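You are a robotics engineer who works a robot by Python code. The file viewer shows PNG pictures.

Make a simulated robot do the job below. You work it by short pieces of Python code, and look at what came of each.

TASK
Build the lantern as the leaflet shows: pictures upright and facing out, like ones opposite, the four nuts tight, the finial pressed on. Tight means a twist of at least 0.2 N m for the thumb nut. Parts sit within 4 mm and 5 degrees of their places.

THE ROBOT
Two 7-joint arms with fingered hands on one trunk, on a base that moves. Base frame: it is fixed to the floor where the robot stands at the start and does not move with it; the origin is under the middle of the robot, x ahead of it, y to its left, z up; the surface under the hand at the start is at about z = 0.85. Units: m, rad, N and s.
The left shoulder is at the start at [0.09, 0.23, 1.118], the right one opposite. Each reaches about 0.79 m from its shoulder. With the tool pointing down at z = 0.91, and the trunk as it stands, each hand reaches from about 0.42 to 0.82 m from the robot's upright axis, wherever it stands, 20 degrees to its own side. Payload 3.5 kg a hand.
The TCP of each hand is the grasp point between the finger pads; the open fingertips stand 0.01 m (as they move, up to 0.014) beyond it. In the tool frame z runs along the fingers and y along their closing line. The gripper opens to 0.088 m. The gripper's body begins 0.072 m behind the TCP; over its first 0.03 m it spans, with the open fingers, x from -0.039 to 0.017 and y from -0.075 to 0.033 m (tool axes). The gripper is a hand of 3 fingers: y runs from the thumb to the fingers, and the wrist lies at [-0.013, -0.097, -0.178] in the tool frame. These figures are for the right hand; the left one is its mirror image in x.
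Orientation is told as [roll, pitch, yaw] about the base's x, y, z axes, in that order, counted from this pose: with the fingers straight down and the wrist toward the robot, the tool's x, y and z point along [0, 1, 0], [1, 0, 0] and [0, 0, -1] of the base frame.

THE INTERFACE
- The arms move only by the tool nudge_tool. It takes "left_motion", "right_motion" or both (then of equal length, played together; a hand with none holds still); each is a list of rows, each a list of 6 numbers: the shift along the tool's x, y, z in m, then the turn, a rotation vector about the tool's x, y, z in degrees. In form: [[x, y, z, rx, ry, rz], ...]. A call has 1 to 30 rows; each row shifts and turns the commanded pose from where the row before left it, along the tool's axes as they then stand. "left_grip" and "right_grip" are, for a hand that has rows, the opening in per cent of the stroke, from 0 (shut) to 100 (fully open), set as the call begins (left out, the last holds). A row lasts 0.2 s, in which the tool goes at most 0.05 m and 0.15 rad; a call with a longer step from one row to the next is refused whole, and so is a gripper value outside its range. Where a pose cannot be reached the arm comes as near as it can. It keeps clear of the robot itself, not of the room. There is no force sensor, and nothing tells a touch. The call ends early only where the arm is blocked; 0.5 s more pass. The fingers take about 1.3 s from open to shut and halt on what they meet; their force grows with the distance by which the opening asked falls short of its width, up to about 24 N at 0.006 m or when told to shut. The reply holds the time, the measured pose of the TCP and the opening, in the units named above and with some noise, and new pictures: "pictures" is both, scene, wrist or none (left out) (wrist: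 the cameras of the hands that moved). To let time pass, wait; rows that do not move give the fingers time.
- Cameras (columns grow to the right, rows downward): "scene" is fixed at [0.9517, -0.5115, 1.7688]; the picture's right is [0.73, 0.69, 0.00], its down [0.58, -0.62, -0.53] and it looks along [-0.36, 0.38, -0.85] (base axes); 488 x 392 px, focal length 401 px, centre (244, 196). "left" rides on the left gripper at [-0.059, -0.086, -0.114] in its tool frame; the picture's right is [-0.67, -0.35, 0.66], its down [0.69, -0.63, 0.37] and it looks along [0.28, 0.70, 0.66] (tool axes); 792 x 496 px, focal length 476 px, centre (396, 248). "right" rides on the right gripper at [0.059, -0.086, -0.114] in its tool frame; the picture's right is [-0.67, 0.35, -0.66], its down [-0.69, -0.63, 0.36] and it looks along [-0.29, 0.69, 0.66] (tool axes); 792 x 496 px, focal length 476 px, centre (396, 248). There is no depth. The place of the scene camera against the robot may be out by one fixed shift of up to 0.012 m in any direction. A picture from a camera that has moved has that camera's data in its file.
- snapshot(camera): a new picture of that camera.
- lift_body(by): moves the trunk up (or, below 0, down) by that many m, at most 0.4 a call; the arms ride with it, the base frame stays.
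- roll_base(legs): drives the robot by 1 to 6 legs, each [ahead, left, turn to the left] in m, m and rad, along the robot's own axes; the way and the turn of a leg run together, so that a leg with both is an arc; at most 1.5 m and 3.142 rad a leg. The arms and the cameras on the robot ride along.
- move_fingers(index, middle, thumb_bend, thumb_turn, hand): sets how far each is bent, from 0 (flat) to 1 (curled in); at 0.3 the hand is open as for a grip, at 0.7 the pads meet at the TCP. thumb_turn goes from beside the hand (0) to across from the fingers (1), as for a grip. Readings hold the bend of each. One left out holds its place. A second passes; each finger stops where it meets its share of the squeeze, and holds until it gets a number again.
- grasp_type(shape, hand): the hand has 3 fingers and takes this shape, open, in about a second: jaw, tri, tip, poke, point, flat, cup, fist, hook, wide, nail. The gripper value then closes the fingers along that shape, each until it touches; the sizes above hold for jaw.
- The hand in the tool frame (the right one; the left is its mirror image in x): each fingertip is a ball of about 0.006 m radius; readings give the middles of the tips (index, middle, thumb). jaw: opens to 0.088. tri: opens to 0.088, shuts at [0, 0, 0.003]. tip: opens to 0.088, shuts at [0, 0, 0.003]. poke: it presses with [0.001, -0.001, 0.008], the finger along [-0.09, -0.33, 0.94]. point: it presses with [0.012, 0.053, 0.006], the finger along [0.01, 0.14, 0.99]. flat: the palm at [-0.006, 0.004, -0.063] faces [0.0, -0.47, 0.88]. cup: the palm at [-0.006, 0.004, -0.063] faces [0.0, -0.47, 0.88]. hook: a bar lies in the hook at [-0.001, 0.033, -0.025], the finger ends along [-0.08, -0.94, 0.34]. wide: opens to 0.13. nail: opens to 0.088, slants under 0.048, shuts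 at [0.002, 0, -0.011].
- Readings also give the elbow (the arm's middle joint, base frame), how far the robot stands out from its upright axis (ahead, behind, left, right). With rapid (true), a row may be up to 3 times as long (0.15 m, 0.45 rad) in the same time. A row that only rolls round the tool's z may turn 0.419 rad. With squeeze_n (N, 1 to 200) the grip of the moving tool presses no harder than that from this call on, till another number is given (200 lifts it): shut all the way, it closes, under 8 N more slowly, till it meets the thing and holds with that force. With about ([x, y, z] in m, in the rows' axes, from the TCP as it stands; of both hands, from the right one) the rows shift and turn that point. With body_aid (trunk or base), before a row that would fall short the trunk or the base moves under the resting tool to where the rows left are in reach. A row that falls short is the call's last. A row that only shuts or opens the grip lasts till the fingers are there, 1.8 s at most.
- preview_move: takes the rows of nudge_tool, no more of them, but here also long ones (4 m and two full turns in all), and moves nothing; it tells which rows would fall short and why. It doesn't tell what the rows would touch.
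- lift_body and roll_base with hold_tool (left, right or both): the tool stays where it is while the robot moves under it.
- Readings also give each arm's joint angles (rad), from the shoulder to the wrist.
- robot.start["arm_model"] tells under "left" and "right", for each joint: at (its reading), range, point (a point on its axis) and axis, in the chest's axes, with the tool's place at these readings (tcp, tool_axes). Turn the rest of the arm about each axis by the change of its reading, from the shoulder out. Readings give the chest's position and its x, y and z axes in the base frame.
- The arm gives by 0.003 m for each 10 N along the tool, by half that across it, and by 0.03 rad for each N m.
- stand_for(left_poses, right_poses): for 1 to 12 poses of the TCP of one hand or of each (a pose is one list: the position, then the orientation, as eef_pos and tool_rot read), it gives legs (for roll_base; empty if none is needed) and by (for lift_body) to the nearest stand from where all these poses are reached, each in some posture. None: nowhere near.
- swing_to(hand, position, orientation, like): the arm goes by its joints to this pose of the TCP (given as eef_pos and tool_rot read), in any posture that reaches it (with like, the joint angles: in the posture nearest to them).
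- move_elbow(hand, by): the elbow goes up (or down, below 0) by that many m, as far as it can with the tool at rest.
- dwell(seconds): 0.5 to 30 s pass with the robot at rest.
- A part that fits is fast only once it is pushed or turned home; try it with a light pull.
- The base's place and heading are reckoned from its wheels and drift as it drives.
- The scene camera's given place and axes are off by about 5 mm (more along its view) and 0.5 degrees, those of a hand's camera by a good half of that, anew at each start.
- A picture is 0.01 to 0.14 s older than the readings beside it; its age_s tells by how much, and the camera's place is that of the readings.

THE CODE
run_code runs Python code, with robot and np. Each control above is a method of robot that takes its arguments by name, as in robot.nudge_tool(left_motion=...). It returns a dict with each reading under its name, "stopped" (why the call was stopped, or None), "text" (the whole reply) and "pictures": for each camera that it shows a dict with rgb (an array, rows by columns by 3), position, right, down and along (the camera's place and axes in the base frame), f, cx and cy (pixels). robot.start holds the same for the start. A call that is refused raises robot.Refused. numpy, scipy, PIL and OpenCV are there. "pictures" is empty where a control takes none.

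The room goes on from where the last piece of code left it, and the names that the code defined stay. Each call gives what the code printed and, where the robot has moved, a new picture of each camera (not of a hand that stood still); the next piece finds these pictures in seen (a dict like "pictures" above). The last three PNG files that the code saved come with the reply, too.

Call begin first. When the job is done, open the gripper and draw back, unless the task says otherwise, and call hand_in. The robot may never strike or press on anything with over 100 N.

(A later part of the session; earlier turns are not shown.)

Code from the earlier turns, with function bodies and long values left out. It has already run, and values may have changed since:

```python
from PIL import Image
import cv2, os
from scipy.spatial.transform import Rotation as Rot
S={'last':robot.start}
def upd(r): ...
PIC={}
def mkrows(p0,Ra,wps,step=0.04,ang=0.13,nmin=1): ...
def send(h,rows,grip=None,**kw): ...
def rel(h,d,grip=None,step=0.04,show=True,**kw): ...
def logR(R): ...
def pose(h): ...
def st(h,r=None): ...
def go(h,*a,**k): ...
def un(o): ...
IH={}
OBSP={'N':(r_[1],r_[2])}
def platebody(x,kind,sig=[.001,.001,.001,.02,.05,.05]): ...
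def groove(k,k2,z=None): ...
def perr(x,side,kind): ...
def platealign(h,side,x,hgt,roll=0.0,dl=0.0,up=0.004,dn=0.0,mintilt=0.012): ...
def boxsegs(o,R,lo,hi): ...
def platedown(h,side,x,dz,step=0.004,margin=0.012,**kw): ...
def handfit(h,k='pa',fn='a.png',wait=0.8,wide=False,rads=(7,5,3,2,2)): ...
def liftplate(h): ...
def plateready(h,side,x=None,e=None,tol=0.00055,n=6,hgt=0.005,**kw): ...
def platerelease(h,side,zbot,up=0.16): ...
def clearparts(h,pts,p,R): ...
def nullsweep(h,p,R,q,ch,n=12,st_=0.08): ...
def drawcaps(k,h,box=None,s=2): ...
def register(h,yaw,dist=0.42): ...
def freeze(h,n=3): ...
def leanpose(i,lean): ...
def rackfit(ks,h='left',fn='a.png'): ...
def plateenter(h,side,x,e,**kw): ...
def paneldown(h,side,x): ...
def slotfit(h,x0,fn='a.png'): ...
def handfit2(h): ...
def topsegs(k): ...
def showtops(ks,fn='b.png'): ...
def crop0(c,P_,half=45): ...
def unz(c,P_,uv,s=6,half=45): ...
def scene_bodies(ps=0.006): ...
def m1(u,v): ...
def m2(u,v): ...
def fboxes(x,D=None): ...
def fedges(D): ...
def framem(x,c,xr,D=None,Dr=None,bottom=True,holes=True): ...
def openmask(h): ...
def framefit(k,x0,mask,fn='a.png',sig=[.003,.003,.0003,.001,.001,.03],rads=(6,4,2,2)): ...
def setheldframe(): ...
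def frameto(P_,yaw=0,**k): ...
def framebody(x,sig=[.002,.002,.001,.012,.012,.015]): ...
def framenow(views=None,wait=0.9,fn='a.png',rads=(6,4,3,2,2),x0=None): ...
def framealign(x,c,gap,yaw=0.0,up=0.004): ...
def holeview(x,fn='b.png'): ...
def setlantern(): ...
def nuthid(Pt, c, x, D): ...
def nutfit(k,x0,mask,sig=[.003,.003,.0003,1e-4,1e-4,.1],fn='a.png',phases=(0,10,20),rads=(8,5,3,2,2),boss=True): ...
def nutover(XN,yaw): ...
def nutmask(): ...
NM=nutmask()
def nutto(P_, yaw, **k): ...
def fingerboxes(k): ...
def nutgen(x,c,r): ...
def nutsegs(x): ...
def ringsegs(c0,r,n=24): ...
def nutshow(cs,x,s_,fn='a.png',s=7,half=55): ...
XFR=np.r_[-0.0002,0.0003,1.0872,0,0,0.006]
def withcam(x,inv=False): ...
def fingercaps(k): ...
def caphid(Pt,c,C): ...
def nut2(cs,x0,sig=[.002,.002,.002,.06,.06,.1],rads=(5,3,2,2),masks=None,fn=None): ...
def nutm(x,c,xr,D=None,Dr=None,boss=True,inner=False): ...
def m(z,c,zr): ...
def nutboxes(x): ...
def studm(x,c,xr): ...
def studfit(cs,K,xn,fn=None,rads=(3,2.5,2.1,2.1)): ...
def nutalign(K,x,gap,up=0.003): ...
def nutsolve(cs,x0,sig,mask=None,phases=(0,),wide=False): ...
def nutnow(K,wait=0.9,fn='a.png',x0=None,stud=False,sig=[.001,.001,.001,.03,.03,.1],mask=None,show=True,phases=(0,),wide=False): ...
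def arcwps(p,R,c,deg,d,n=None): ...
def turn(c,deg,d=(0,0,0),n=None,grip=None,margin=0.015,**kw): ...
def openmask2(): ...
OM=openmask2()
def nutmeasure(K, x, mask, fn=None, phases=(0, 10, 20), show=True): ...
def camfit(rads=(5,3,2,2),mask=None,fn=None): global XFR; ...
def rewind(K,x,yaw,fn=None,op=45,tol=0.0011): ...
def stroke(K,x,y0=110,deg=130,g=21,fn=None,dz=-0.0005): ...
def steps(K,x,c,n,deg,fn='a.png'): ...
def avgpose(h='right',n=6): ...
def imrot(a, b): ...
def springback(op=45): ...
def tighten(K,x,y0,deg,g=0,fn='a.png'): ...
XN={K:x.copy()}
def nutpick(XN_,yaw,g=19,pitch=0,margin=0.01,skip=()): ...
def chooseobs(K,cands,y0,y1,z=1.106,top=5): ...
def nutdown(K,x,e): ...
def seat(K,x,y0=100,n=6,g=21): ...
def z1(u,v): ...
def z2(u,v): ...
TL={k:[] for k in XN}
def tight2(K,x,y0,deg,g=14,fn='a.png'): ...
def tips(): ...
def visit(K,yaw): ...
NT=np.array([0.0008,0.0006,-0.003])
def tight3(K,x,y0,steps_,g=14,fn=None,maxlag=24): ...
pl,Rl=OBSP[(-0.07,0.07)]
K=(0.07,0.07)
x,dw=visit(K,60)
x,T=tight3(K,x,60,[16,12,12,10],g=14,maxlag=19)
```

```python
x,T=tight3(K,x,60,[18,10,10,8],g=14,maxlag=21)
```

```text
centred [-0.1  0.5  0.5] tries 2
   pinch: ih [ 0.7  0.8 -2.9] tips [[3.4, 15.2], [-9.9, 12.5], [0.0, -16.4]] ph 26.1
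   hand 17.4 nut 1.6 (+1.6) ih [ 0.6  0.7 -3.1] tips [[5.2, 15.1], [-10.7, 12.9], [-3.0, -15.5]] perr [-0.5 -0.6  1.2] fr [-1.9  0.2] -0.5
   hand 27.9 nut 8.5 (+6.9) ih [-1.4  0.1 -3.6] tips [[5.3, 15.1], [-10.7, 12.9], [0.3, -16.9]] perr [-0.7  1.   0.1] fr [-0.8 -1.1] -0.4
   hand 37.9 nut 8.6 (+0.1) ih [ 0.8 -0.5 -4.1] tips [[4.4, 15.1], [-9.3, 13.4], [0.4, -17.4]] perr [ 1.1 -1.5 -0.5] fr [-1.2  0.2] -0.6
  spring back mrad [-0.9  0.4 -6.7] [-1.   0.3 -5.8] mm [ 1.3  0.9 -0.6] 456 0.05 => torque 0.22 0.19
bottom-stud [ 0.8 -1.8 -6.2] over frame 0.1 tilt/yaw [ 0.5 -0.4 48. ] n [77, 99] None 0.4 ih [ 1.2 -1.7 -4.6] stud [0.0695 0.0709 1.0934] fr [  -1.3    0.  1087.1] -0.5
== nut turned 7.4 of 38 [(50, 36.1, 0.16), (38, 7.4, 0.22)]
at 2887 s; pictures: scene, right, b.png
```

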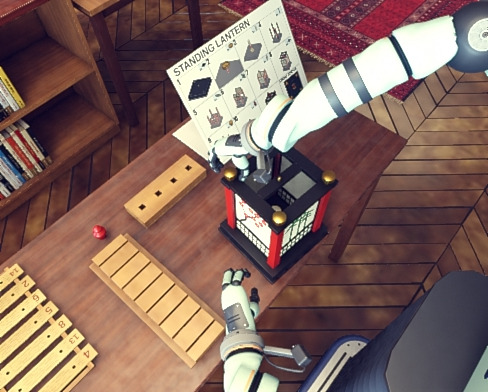

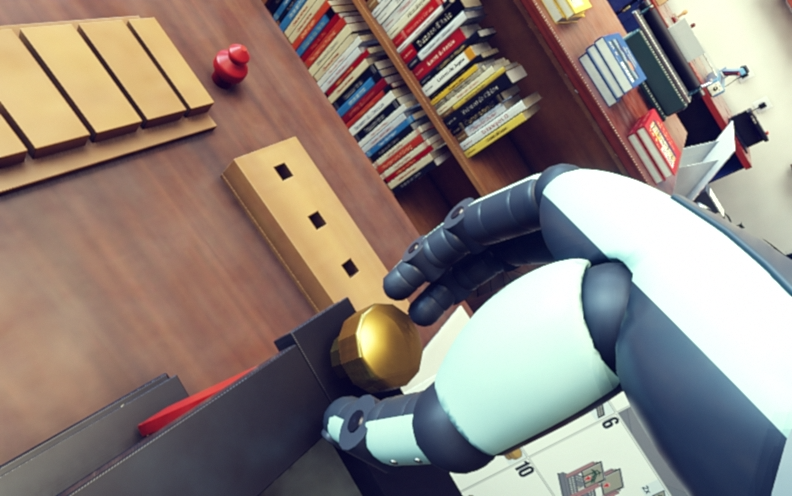

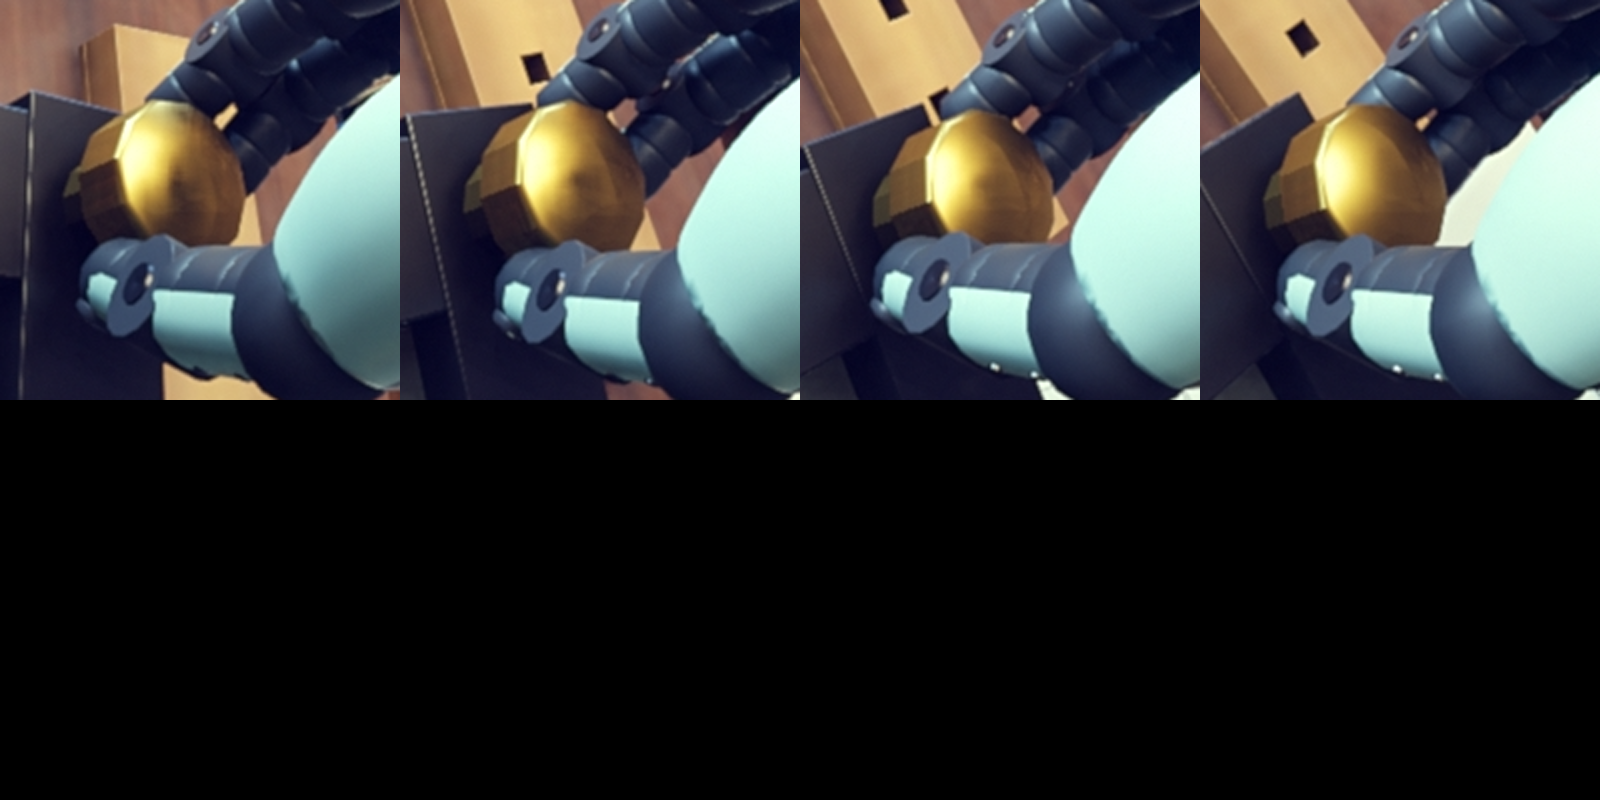

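```python
NT=np.array([0.0012,0.0006,-0.003])
x,T=tight3(K,x,62,[18,8,8,8],g=11,maxlag=30)
```

```text
centred [-0.1  0.6 -0.1] tries 1
   pinch: ih [ 1.5  1.1 -3.2] tips [[5.3, 17.0], [-8.2, 14.2], [0.7, -14.3]] ph 18.4
   hand 17.4 nut 0.6 (+0.6) ih [ 1.3  0.5 -3.8] tips [[6.6, 15.5], [-9.8, 13.7], [-3.3, -15.2]] perr [-0.8 -1.1 -1.5] fr [-2.2  0.4] -0.3
   hand 25.8 nut 5.3 (+4.7) ih [ 2.2  1.  -2.9] tips [[9.4, 16.7], [-10.5, 13.0], [-1.0, -14.9]] perr [ 0.2 -1.5 -0.3] fr [-1.7  0.3] -0.4
   hand 33.9 nut 8.2 (+2.8) ih [ 3.4  1.1 -2.3] tips [[10.4, 15.9], [-9.1, 11.6], [-1.0, -14.9]] perr [ 0.4 -1.6  0. ] fr [-2.1  1.4] -0.3
   hand 41.9 nut 11.3 (+3.2) ih [ 2.8  0.8 -2.4] tips [[10.2, 15.2], [-9.1, 11.6], [-2.4, -13.9]] perr [-0.5 -1.6  0. ] fr [-1.9  1.2] -0.3
  spring back mrad [  1.9  -0.3 -10.4] [  2.   -0.3 -10.4] mm [0.4 3.4 1.3] 435 0.08 => torque 0.35 0.35
bottom-stud [ 0.4 -1.4 -6.7] over frame -0.4 tilt/yaw [ 0.2  0.3 38.2] n [68, 102] None 0.38 ih [-0.9 -0.7 -1.6] stud [0.0695 0.0709 1.0934] fr [  -1.7    0.2 1087.1] -0.5
== nut turned 9.8 of 42 [(50, 36.1, 0.16), (38, 7.4, 0.22), (42, 9.8, 0.35)]
at 2904 s; pictures: scene, right, b.png
```

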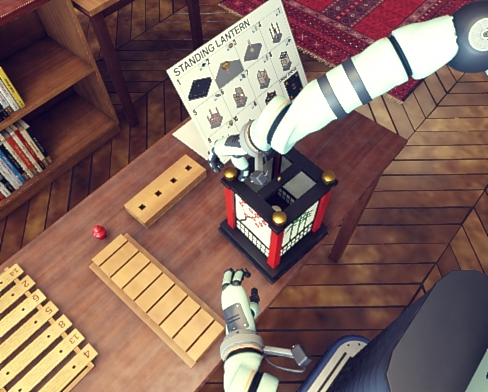

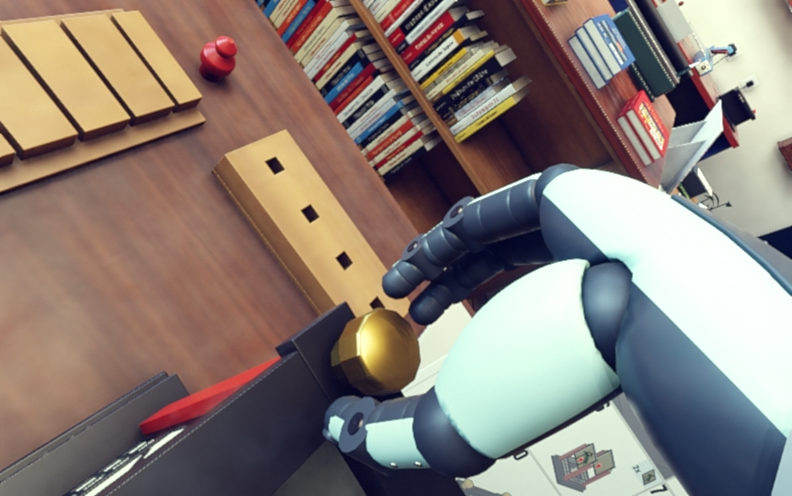

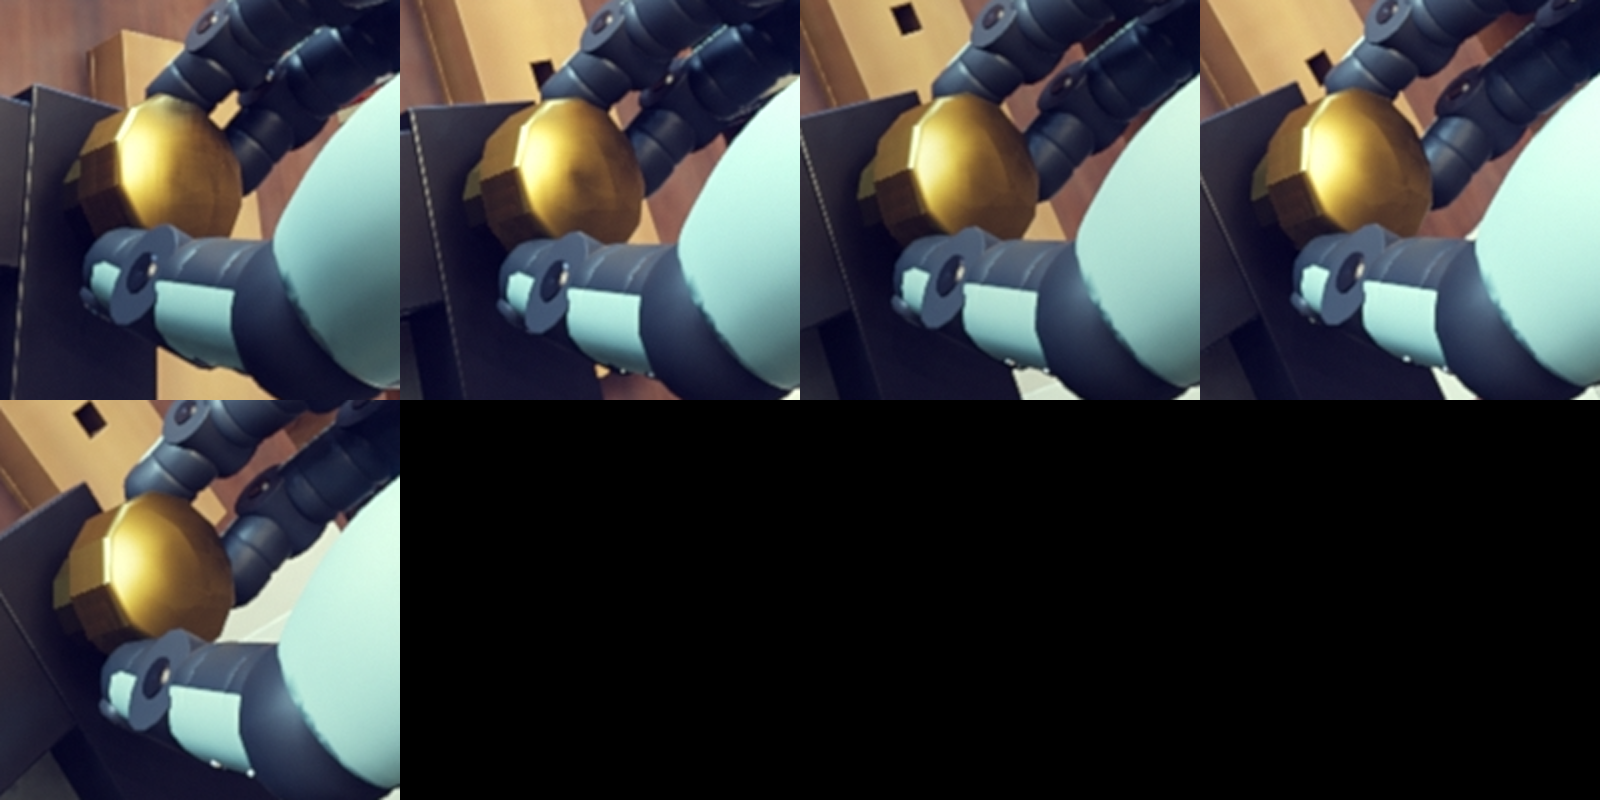

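```python
K=(-0.07,0.07);x,dw=visit(K,62)
```

```text
right t 2907.2 p [-0.0703  0.0694  1.1526] rpy [-0.1 -0.2 61.9] w 0.0399 q [ 2.    0.73 -1.88  1.83  1.71 -0.56  0.78] stop None
   err mm [-0.8  0.6  2.6] deg [ 0.1 -0.2 -0.1] clear (0.097, 'palm', 'lantern')
right t 2908.2 p [-0.0706  0.0686  1.1187] rpy [ 0.  -0.2 62.3] w 0.0399 q [ 1.96  0.7  -1.92  1.83  1.57 -0.5   0.85] stop None
   err mm [-1.2 -0.2 -1.2] deg [ 0.2 -0.1  0.3] clear (0.104, 'cuff', 'lantern')
bottom-stud [ 0.7  0.4 -6.5] over frame -0.1 tilt/yaw [-0.4  0.  38. ] n [77, 96] None 0.28 ih [0.4 1.6 9.8] stud [-0.0708  0.0693  1.0935] fr [  -1.8    0.1 1087.1] 0.0
offset [  1.2   0.6 -12.8]
bottom-stud [ 0.9  0.4 -6.4] over frame -0.0 tilt/yaw [-0.3 -0.2 37.9] n [76, 97] None 0.22 ih [1.6 0.5 9.7] stud [-0.0708  0.0693  1.0935] fr [  -1.6   -0.1 1087.1] -0.1
offset [ -0.4   0.1 -12.7]
at 2910 s; pictures: scene, right, a.png
```

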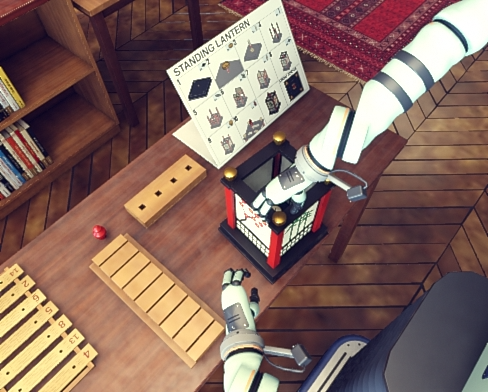

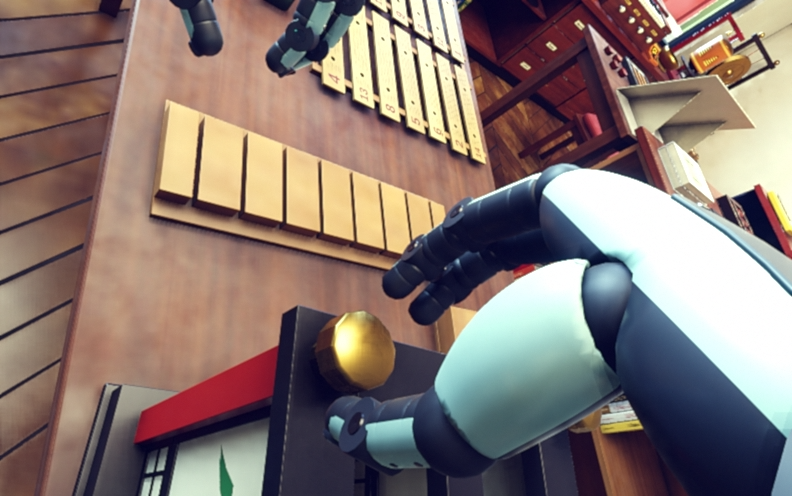

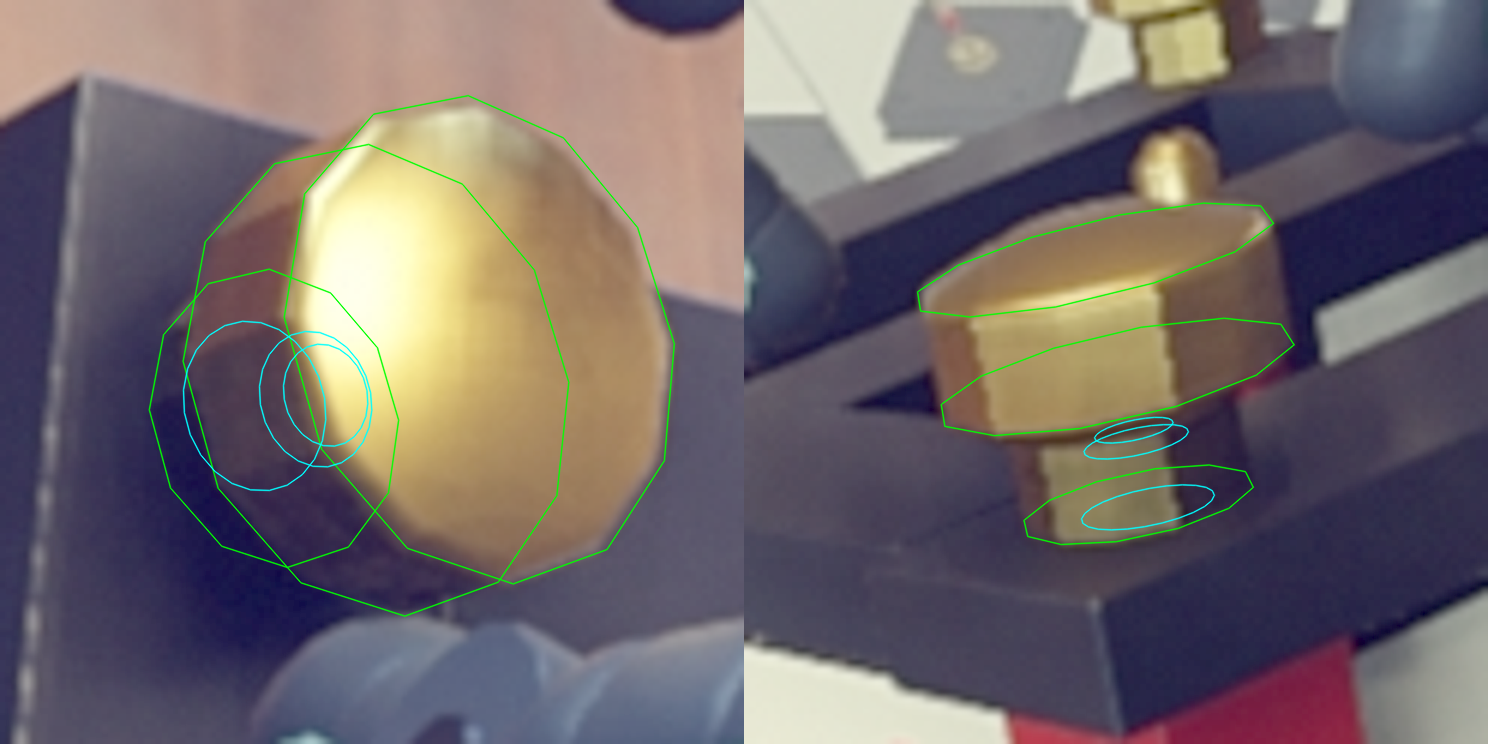

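```python
NT=np.array([0.0010,0.0006,-0.003])
rel('right',dw*[0,0,0.92],step=0.004,show=False)
x,T=tight3(K,x,62,[18,9,9,9],g=12,maxlag=26)
```

```text
centred [-0.3 -0.3  0.1] tries 2
   pinch: ih [ 0.3  0.1 -3.1] tips [[4.7, 16.0], [-9.4, 13.6], [1.1, -16.6]] ph 8.0
   hand 17.4 nut -0.1 (+-0.1) ih [ 1.   0.9 -3. ] tips [[7.7, 14.2], [-9.9, 13.7], [-2.2, -15.0]] perr [-0.  -0.9  1.2] fr [-1.6 -0.4] -0.1
   hand 27.0 nut 3.4 (+3.5) ih [ 1.6  0.2 -3.5] tips [[6.8, 15.2], [-10.1, 13.4], [-2.2, -15.0]] perr [ 1.1  1.9 -0.6] fr [-1.7 -0. ] -0.1
   hand 36.0 nut 15.1 (+11.8) ih [ 9.9  2.4 -5.2] tips [[2.5, 17.5], [-8.9, 8.2], [5.2, -13.0]] perr [ 1.4 -4.8 -1.4] fr [-2.   1.7] 0.0
  spring back mrad [ 0.5  1.4 -2.8] [-0.3  1.8  3.7] mm [-1.   3.5 -0.2] 407 0.06 => torque 0.09 -0.12
bottom-stud [ 0.7  0.4 -6.3] over frame 0.1 tilt/yaw [ 0.  -0.2 23.4] n [78, 105] None 0.25 ih [ 2.5  1.4 -5.1] stud [-0.0708  0.0693  1.0935] fr [  -1.5   -0.4 1087.1] -0.1
== nut turned 14.5 of 36 [(36, 14.5, 0.09)]
at 2928 s; pictures: scene, right, b.png
```

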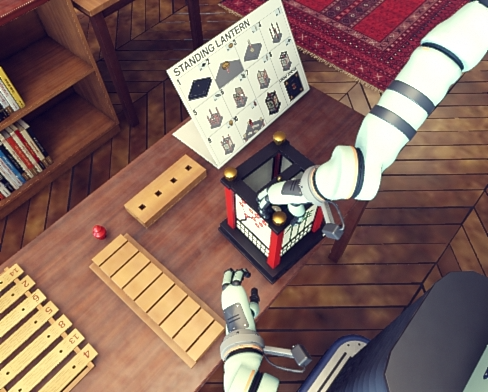

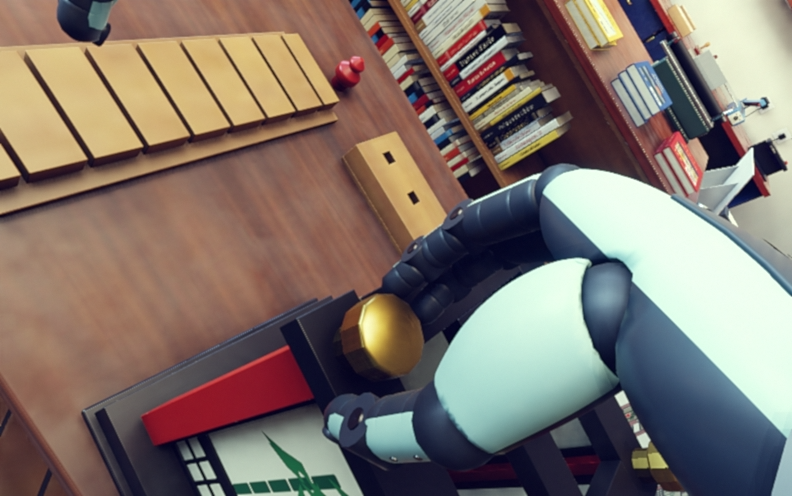

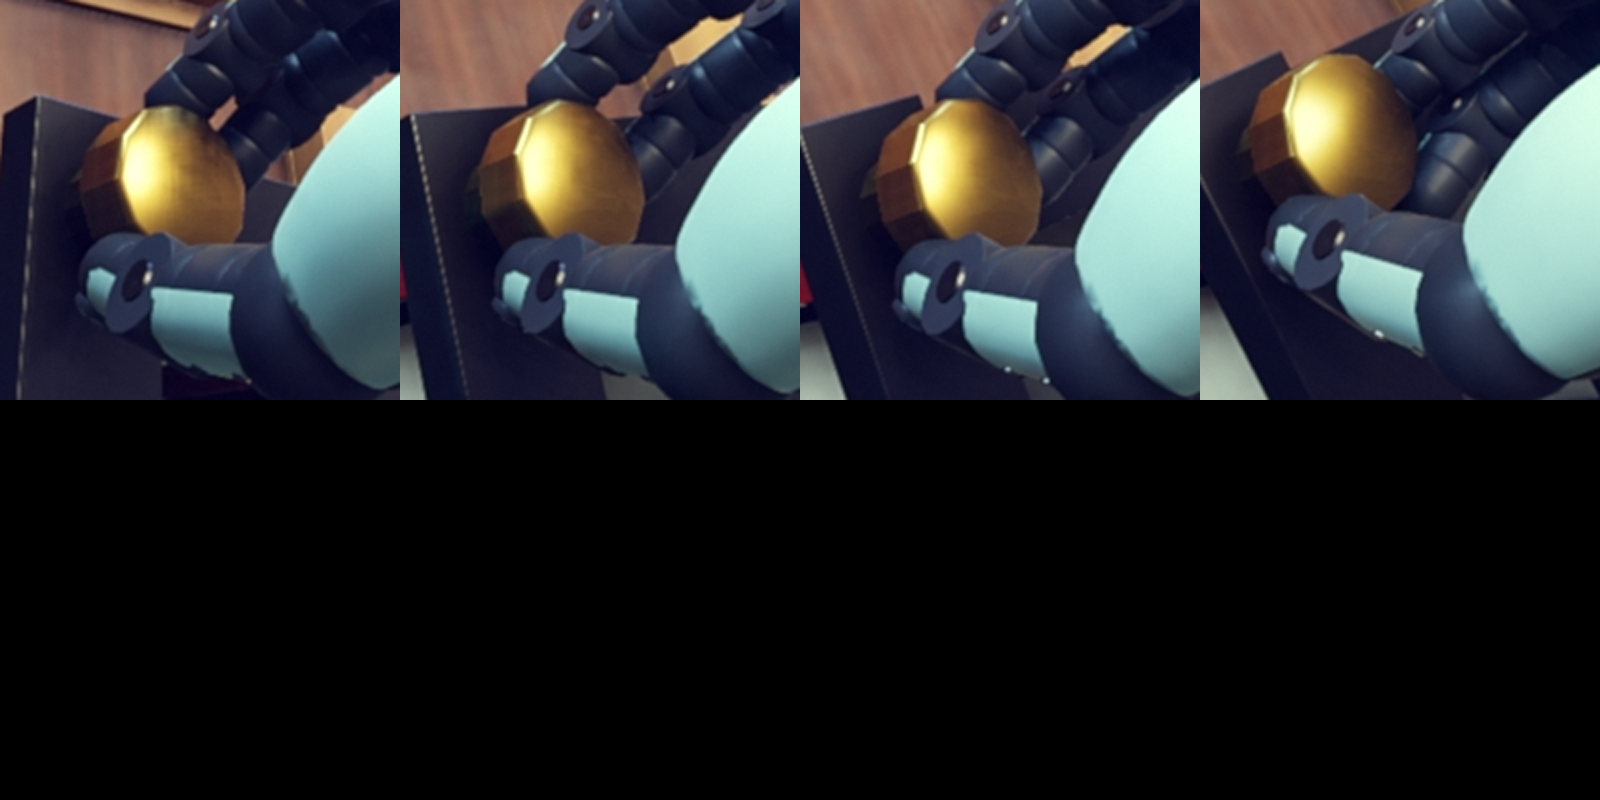

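```python
st('right')
x,T=tight3(K,x,10,[16,6],g=14,maxlag=26);st('right')
```

```text
right t 2928.1 p [-0.0709  0.0677  1.1038] rpy [ 0.1  0.2 25.6] w 0.0391 q [ 2.    0.56 -1.93  1.89  1.33 -0.98  1.98] stop None
  centred [1.  0.2 0.4] tries 1
   pinch: ih [ 2.1  0.7 -2.9] tips [[7.9, 15.7], [-10.0, 12.6], [1.6, -15.1]] ph 23.1
   hand 15.4 nut 0.5 (+0.5) ih [ 0.4  0.3 -2.9] tips [[4.9, 16.0], [-8.2, 14.9], [-3.7, -15.0]] perr [ 0.3  1.2 -0.7] fr [-2.1 -0.3] -0.0
   hand 21.9 nut 0.8 (+0.2) ih [ 3.7  0.1 -3.3] tips [[8.7, 15.7], [-7.9, 11.5], [-1.1, -15.6]] perr [-0.3 -0.7 -1.2] fr [-1.7  0.2] -0.2
  spring back mrad [-0.   0.8 -8.1] [  0.4   1.4 -10.2] mm [0.7 1.8 0.3] 147 0.05 => torque 0.27 0.34
bottom-stud [ 0.8  0.8 -6.5] over frame -0.1 tilt/yaw [-0.  -0.5 23.6] n [70, 85] None 0.32 ih [ 2.2  1.1 -2.5] stud [-0.0708  0.0693  1.0935] fr [  -1.9   -0.  1087.1] -0.1
== nut turned -0.3 of 22 [(36, 14.5, 0.09), (22, -0.3, 0.27)]
right t 2940.1 p [-0.0717  0.0685  1.1059] rpy [ -0.1  -0.2 -12.5] w 0.0395 q [ 2.14  0.33 -2.    1.74  1.79 -1.32  2.58] stop None
at 2940 s; pictures: scene, right, b.png
```

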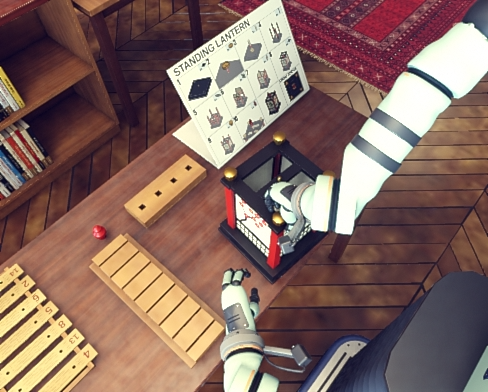

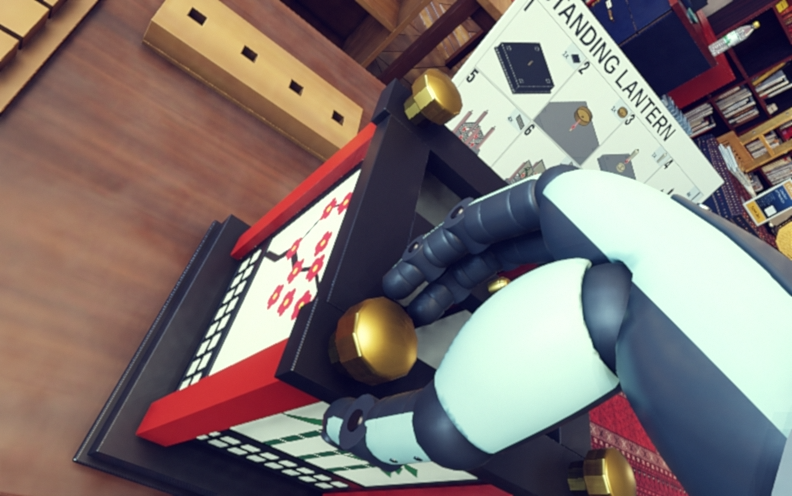

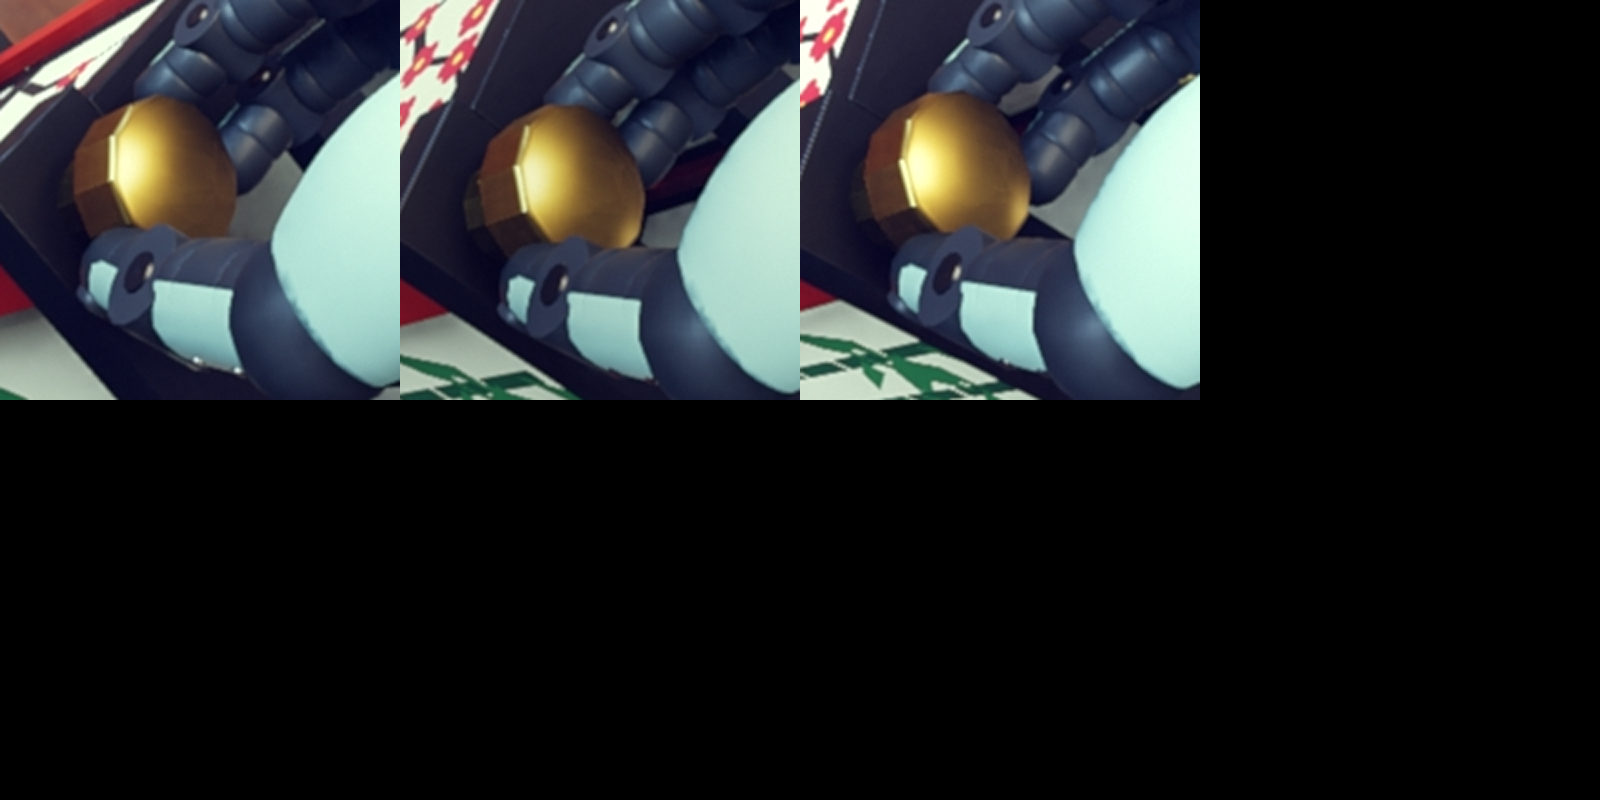

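```python
NT=np.array([0.0006,0.0006,-0.003])
K=(0.07,0.07);x,dw=visit(K,45)
rel('right',dw*[0,0,0.92],step=0.004,show=False)
x,T=tight3(K,x,45,[16,6,6],g=13,maxlag=26)
```

```text
right t 2944.0 p [0.0699 0.0672 1.1518] rpy [ 0.   0.2 45.1] w 0.0395 q [ 1.73  0.59 -1.58  1.25  1.85 -0.92  0.66] stop None
   err mm [-0.1 -1.4  1.8] deg [-0.1  0.1  0.1] clear (0.097, 'palm', 'lantern')
right t 2944.9 p [0.0702 0.0689 1.1181] rpy [ 0.   0.2 45.1] w 0.0395 q [ 1.68  0.57 -1.6   1.26  1.77 -0.86  0.68] stop None
   err mm [ 0.2  0.4 -1.2] deg [-0.2  0.2  0.1] clear (0.104, 'cuff', 'lantern')
bottom-stud [ 0.  -1.  -6.6] over frame -0.3 tilt/yaw [-0.3  1.2 68.5] n [81, 117] None 0.45 ih [0.5 1.4 9.5] stud [0.0695 0.0709 1.0934] fr [  -1.9    0.6 1087.1] -0.3
offset [  0.6   0.5 -12.5]
bottom-stud [ 0.9 -1.6 -6.7] over frame -0.3 tilt/yaw [ 0.1  0.4 98.1] n [82, 116] None 0.37 ih [ 0.2  0.8 10.5] stud [0.0695 0.0709 1.0934] fr [  -1.7    0.3 1087.1] -0.7
offset [  0.4  -0.1 -13.5]
  centred [-0.9  0.   0.5] tries 2
   pinch: ih [-0.4  1.8 -1.4] tips [[6.1, 15.8], [-8.7, 15.4], [-0.5, -15.7]] ph 8.4
   hand 16.0 nut 0.7 (+0.7) ih [-0.4  1.3 -1.9] tips [[7.8, 14.6], [-8.7, 15.4], [-1.1, -16.1]] perr [0.5 0.4 0.6] fr [-1.   0.3] -0.5
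   hand 21.8 nut 3.1 (+2.4) ih [ 3.8  1.2 -2.9] tips [[3.5, 16.9], [-9.1, 13.4], [3.7, -16.1]] perr [ 1.  -2.5 -0.9] fr [-1.8  0.8] -0.3
   hand 28.1 nut 3.1 (+-0.0) ih [ 1.4  1.  -2.8] tips [[-0.8, 16.7], [-10.2, 13.5], [0.3, -15.3]] perr [-0.4 -0.4 -1. ] fr [-2.   1.2] -0.4
  spring back mrad [ 1.1  1.6 -2.4] [1.  2.1 5.2] mm [-0.5  1.3  0.3] 422 0.07 => torque 0.08 -0.17
bottom-stud [ 1.  -1.6 -6.3] over frame 0.0 tilt/yaw [ 0.2 -0.2 35.9] n [72, 96] None 0.36 ih [-1.9  1.6 -2. ] stud [0.0695 0.0709 1.0934] fr [  -1.3   -0.1 1087.1] -0.3
== nut turned 2.1 of 28 [(50, 36.1, 0.16), (38, 7.4, 0.22), (42, 9.8, 0.35), (28, 2.1, 0.08)]
at 2964 s; pictures: scene, right, a.png, b.png
```

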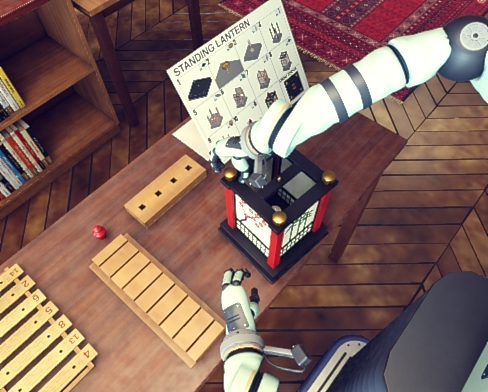

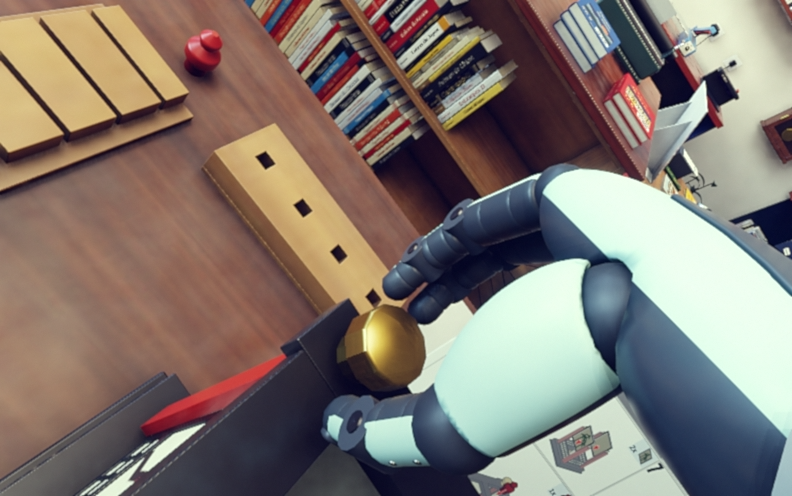

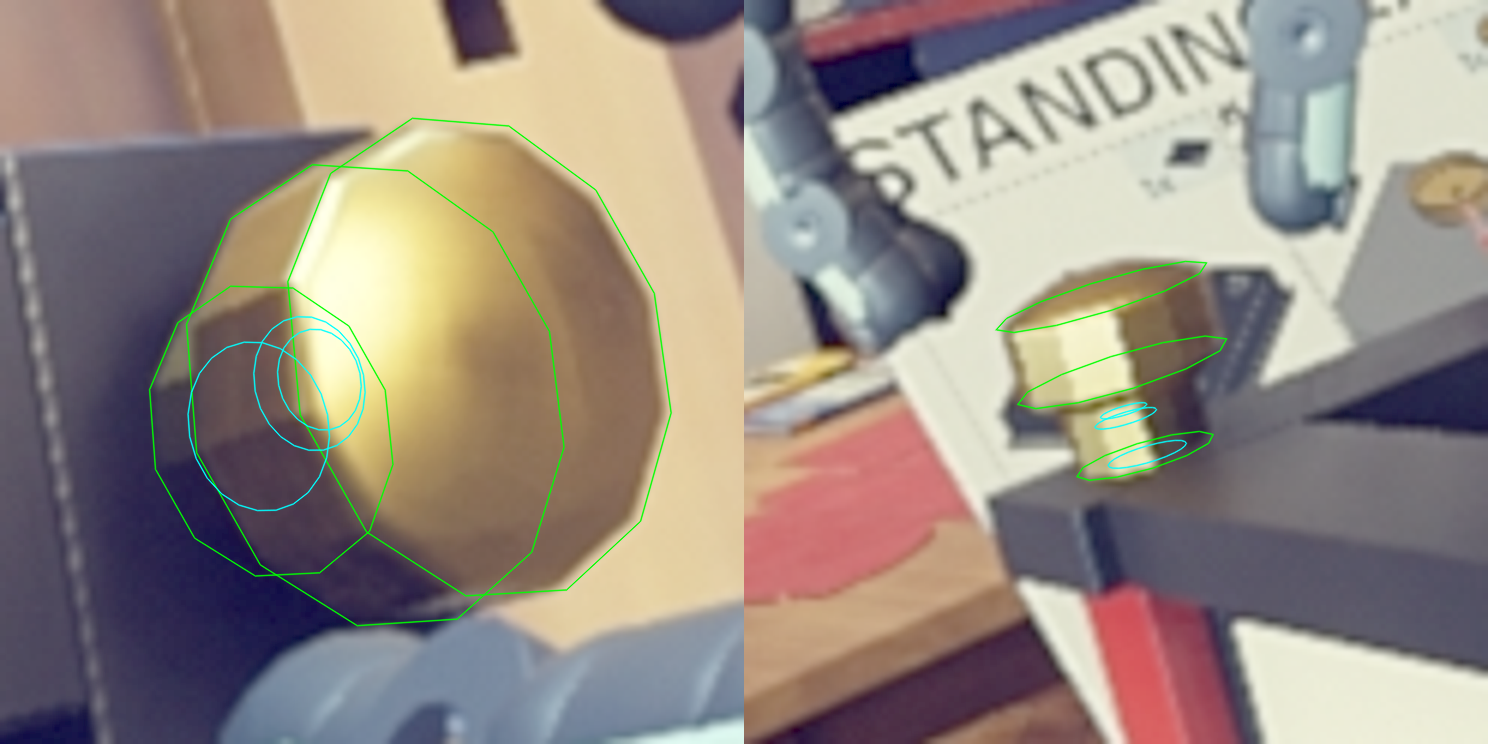

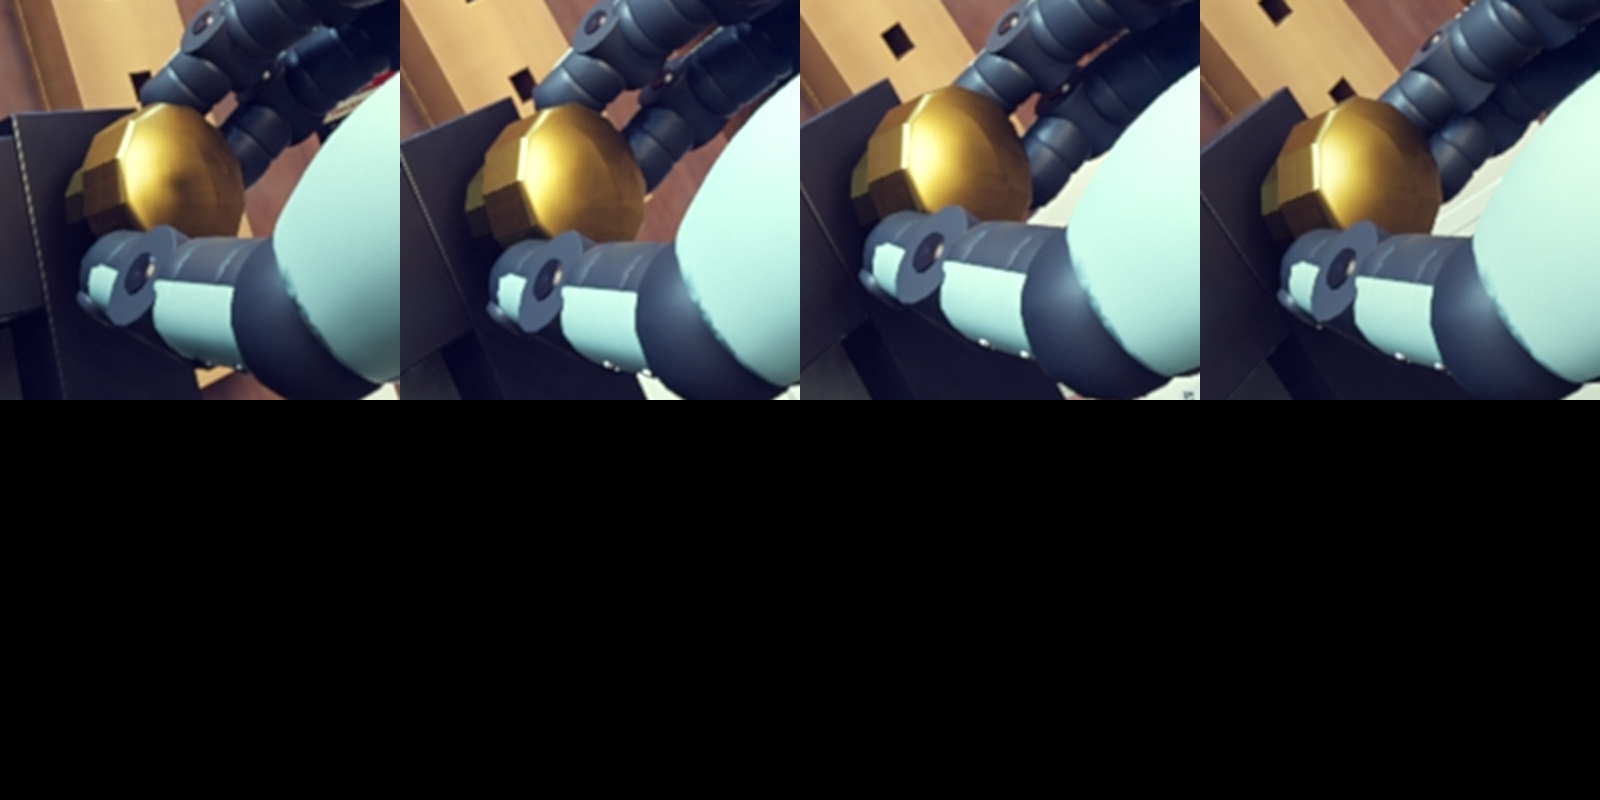

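```python
x,T=tight2(K,x,62,26,g=13,fn=None)
```

```text
centred [ 0.2  0.3 -0.8] tries 2
  turned; pos err [ 0.2 -0.1  0.3] rot err [ 0.06  0.11 -0.13] yaw 36.0 (0.09, 'cuff', 'lantern') w 0.0155
  spring back mrad [-0.9  1.1 -3.7] [-0.1  0.9 -4.9] mm [-0.7  1.   0.5] 436 0.06 => torque 0.12 0.16
    {'bend': [0.61, 0.64, 0.6, 1.0], 'fingertips': [[0.0049, 0.0169, 0.0041], [-0.0098, 0.0127, 0.003], [-0.0007, -0.0165, 0.0026]]}
    {'bend': [0.62, 0.64, 0.6, 1.0], 'fingertips': [[0.0057, 0.0151, 0.0039], [-0.0087, 0.0118, 0.0025], [-0.0048, -0.0165, 0.0024]]}
bottom-stud [ 0.6 -1.3 -6.7] over frame -0.4 tilt/yaw [ 0.3  0.1 36.5] n [77, 107] None 0.33 ih [ 0.2  0.2 -3.2] stud [0.0695 0.0709 1.0934] fr [  -1.6    0.3 1087.1] -0.6
== nut turned (mod 30) -0.6 of 26 camL [ 0.3 -0.5  0.9  1.   3.4  1.7]
at 2977 s; pictures: scene, right, b.png
```

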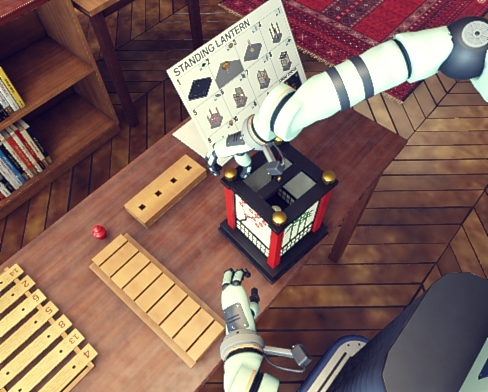

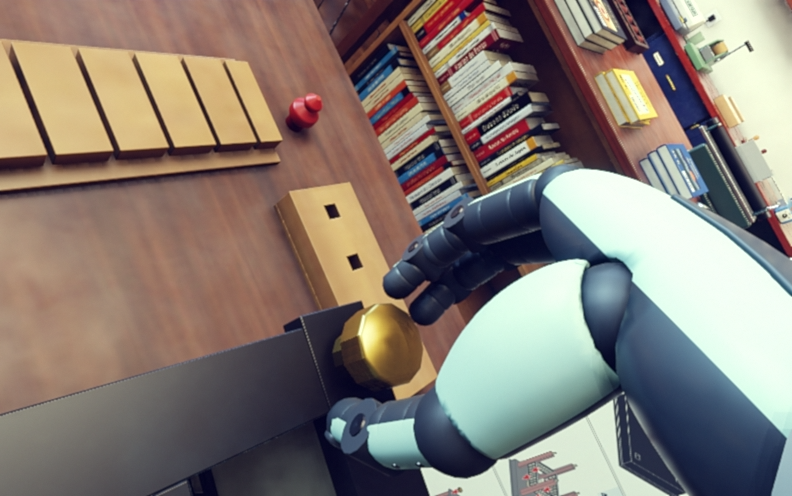

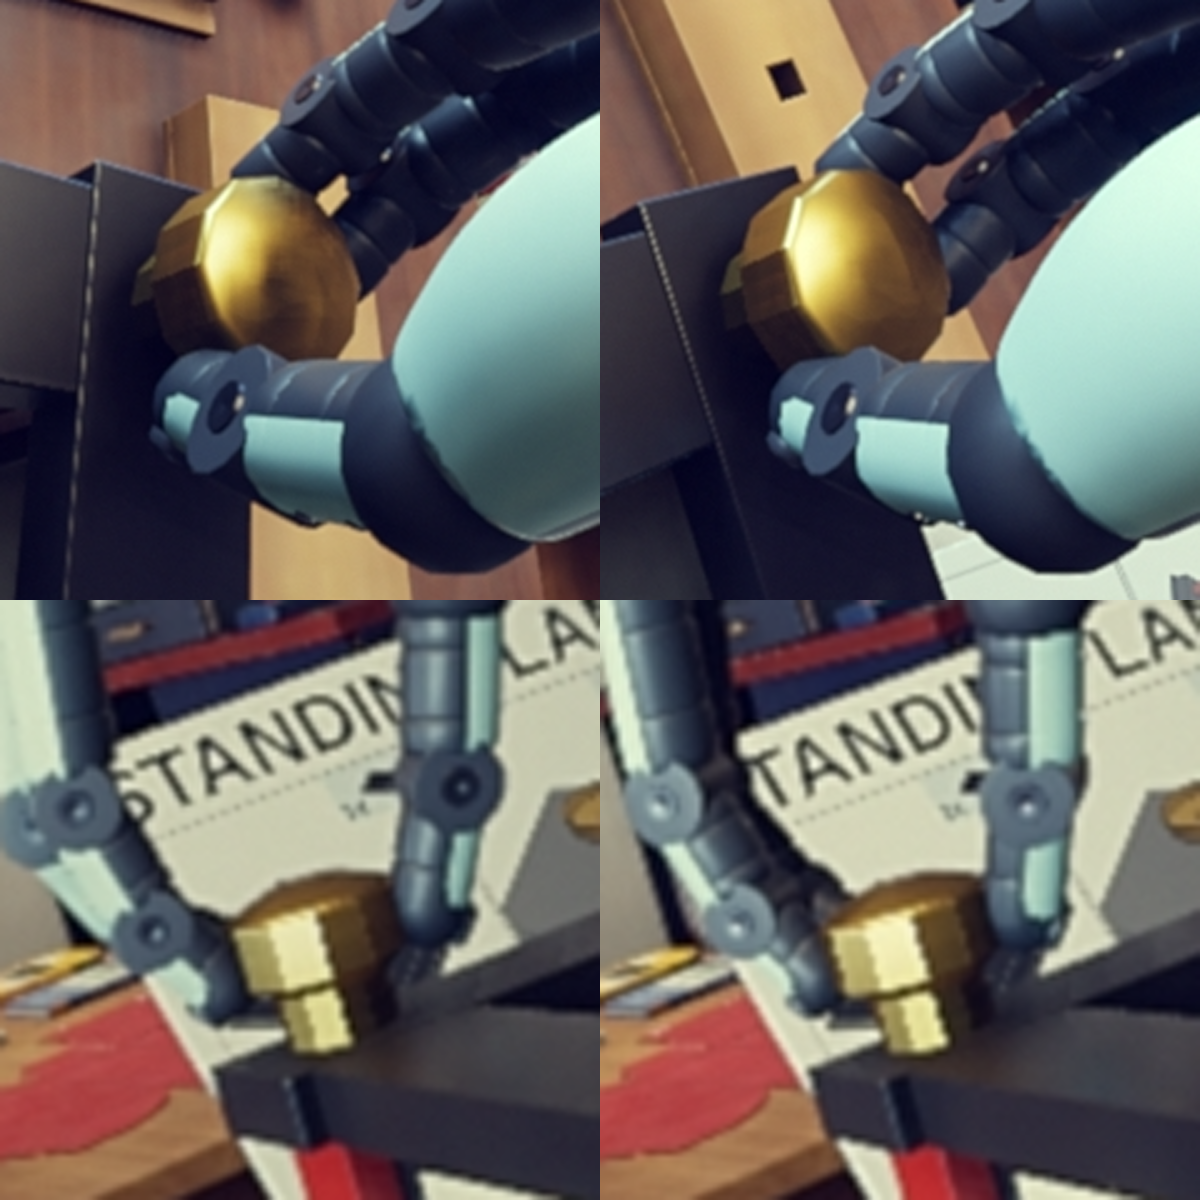

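```python
NT=np.array([0.0002,0.0006,-0.002])
x,T=tight2(K,x,70,44,g=11,fn=None)
```

```text
centred [ 0.5  0.5 -0.3] tries 2
  turned; pos err [-2.9  0.5  1.5] rot err [ 0.15 -0.56  0.74] yaw 27.0 (0.091, 'cuff', 'lantern') w 0.0169
  spring back mrad [ -2.4   0.5 -14.2] [ -1.1   1.1 -14.4] mm [ 1.8  0.5 -0.6] 463 0.05 => torque 0.47 0.48
    {'bend': [0.61, 0.63, 0.6, 1.0], 'fingertips': [[0.0037, 0.0171, 0.0027], [-0.0099, 0.0141, 0.0038], [0.0005, -0.0165, 0.0022]]}
    {'bend': [0.63, 0.62, 0.6, 1.0], 'fingertips': [[0.0054, 0.0142, 0.0026], [-0.0102, 0.0147, 0.0025], [-0.0028, -0.0162, 0.0015]]}
bottom-stud [ 1.3 -3.1 -6.2] over frame 0.2 tilt/yaw [ 0.3 -0.3 19.3] n [65, 98] None 0.48 ih [ 0.6  0.6 -1.7] stud [0.0695 0.0709 1.0934] fr [  -0.6   -1.5 1087.1] -0.4
== nut turned (mod 30) 17.2 of 44 camL [ 0.5 -0.6  1.5  1.8  3.3  1.5]
at 2990 s; pictures: scene, right, b.png
```

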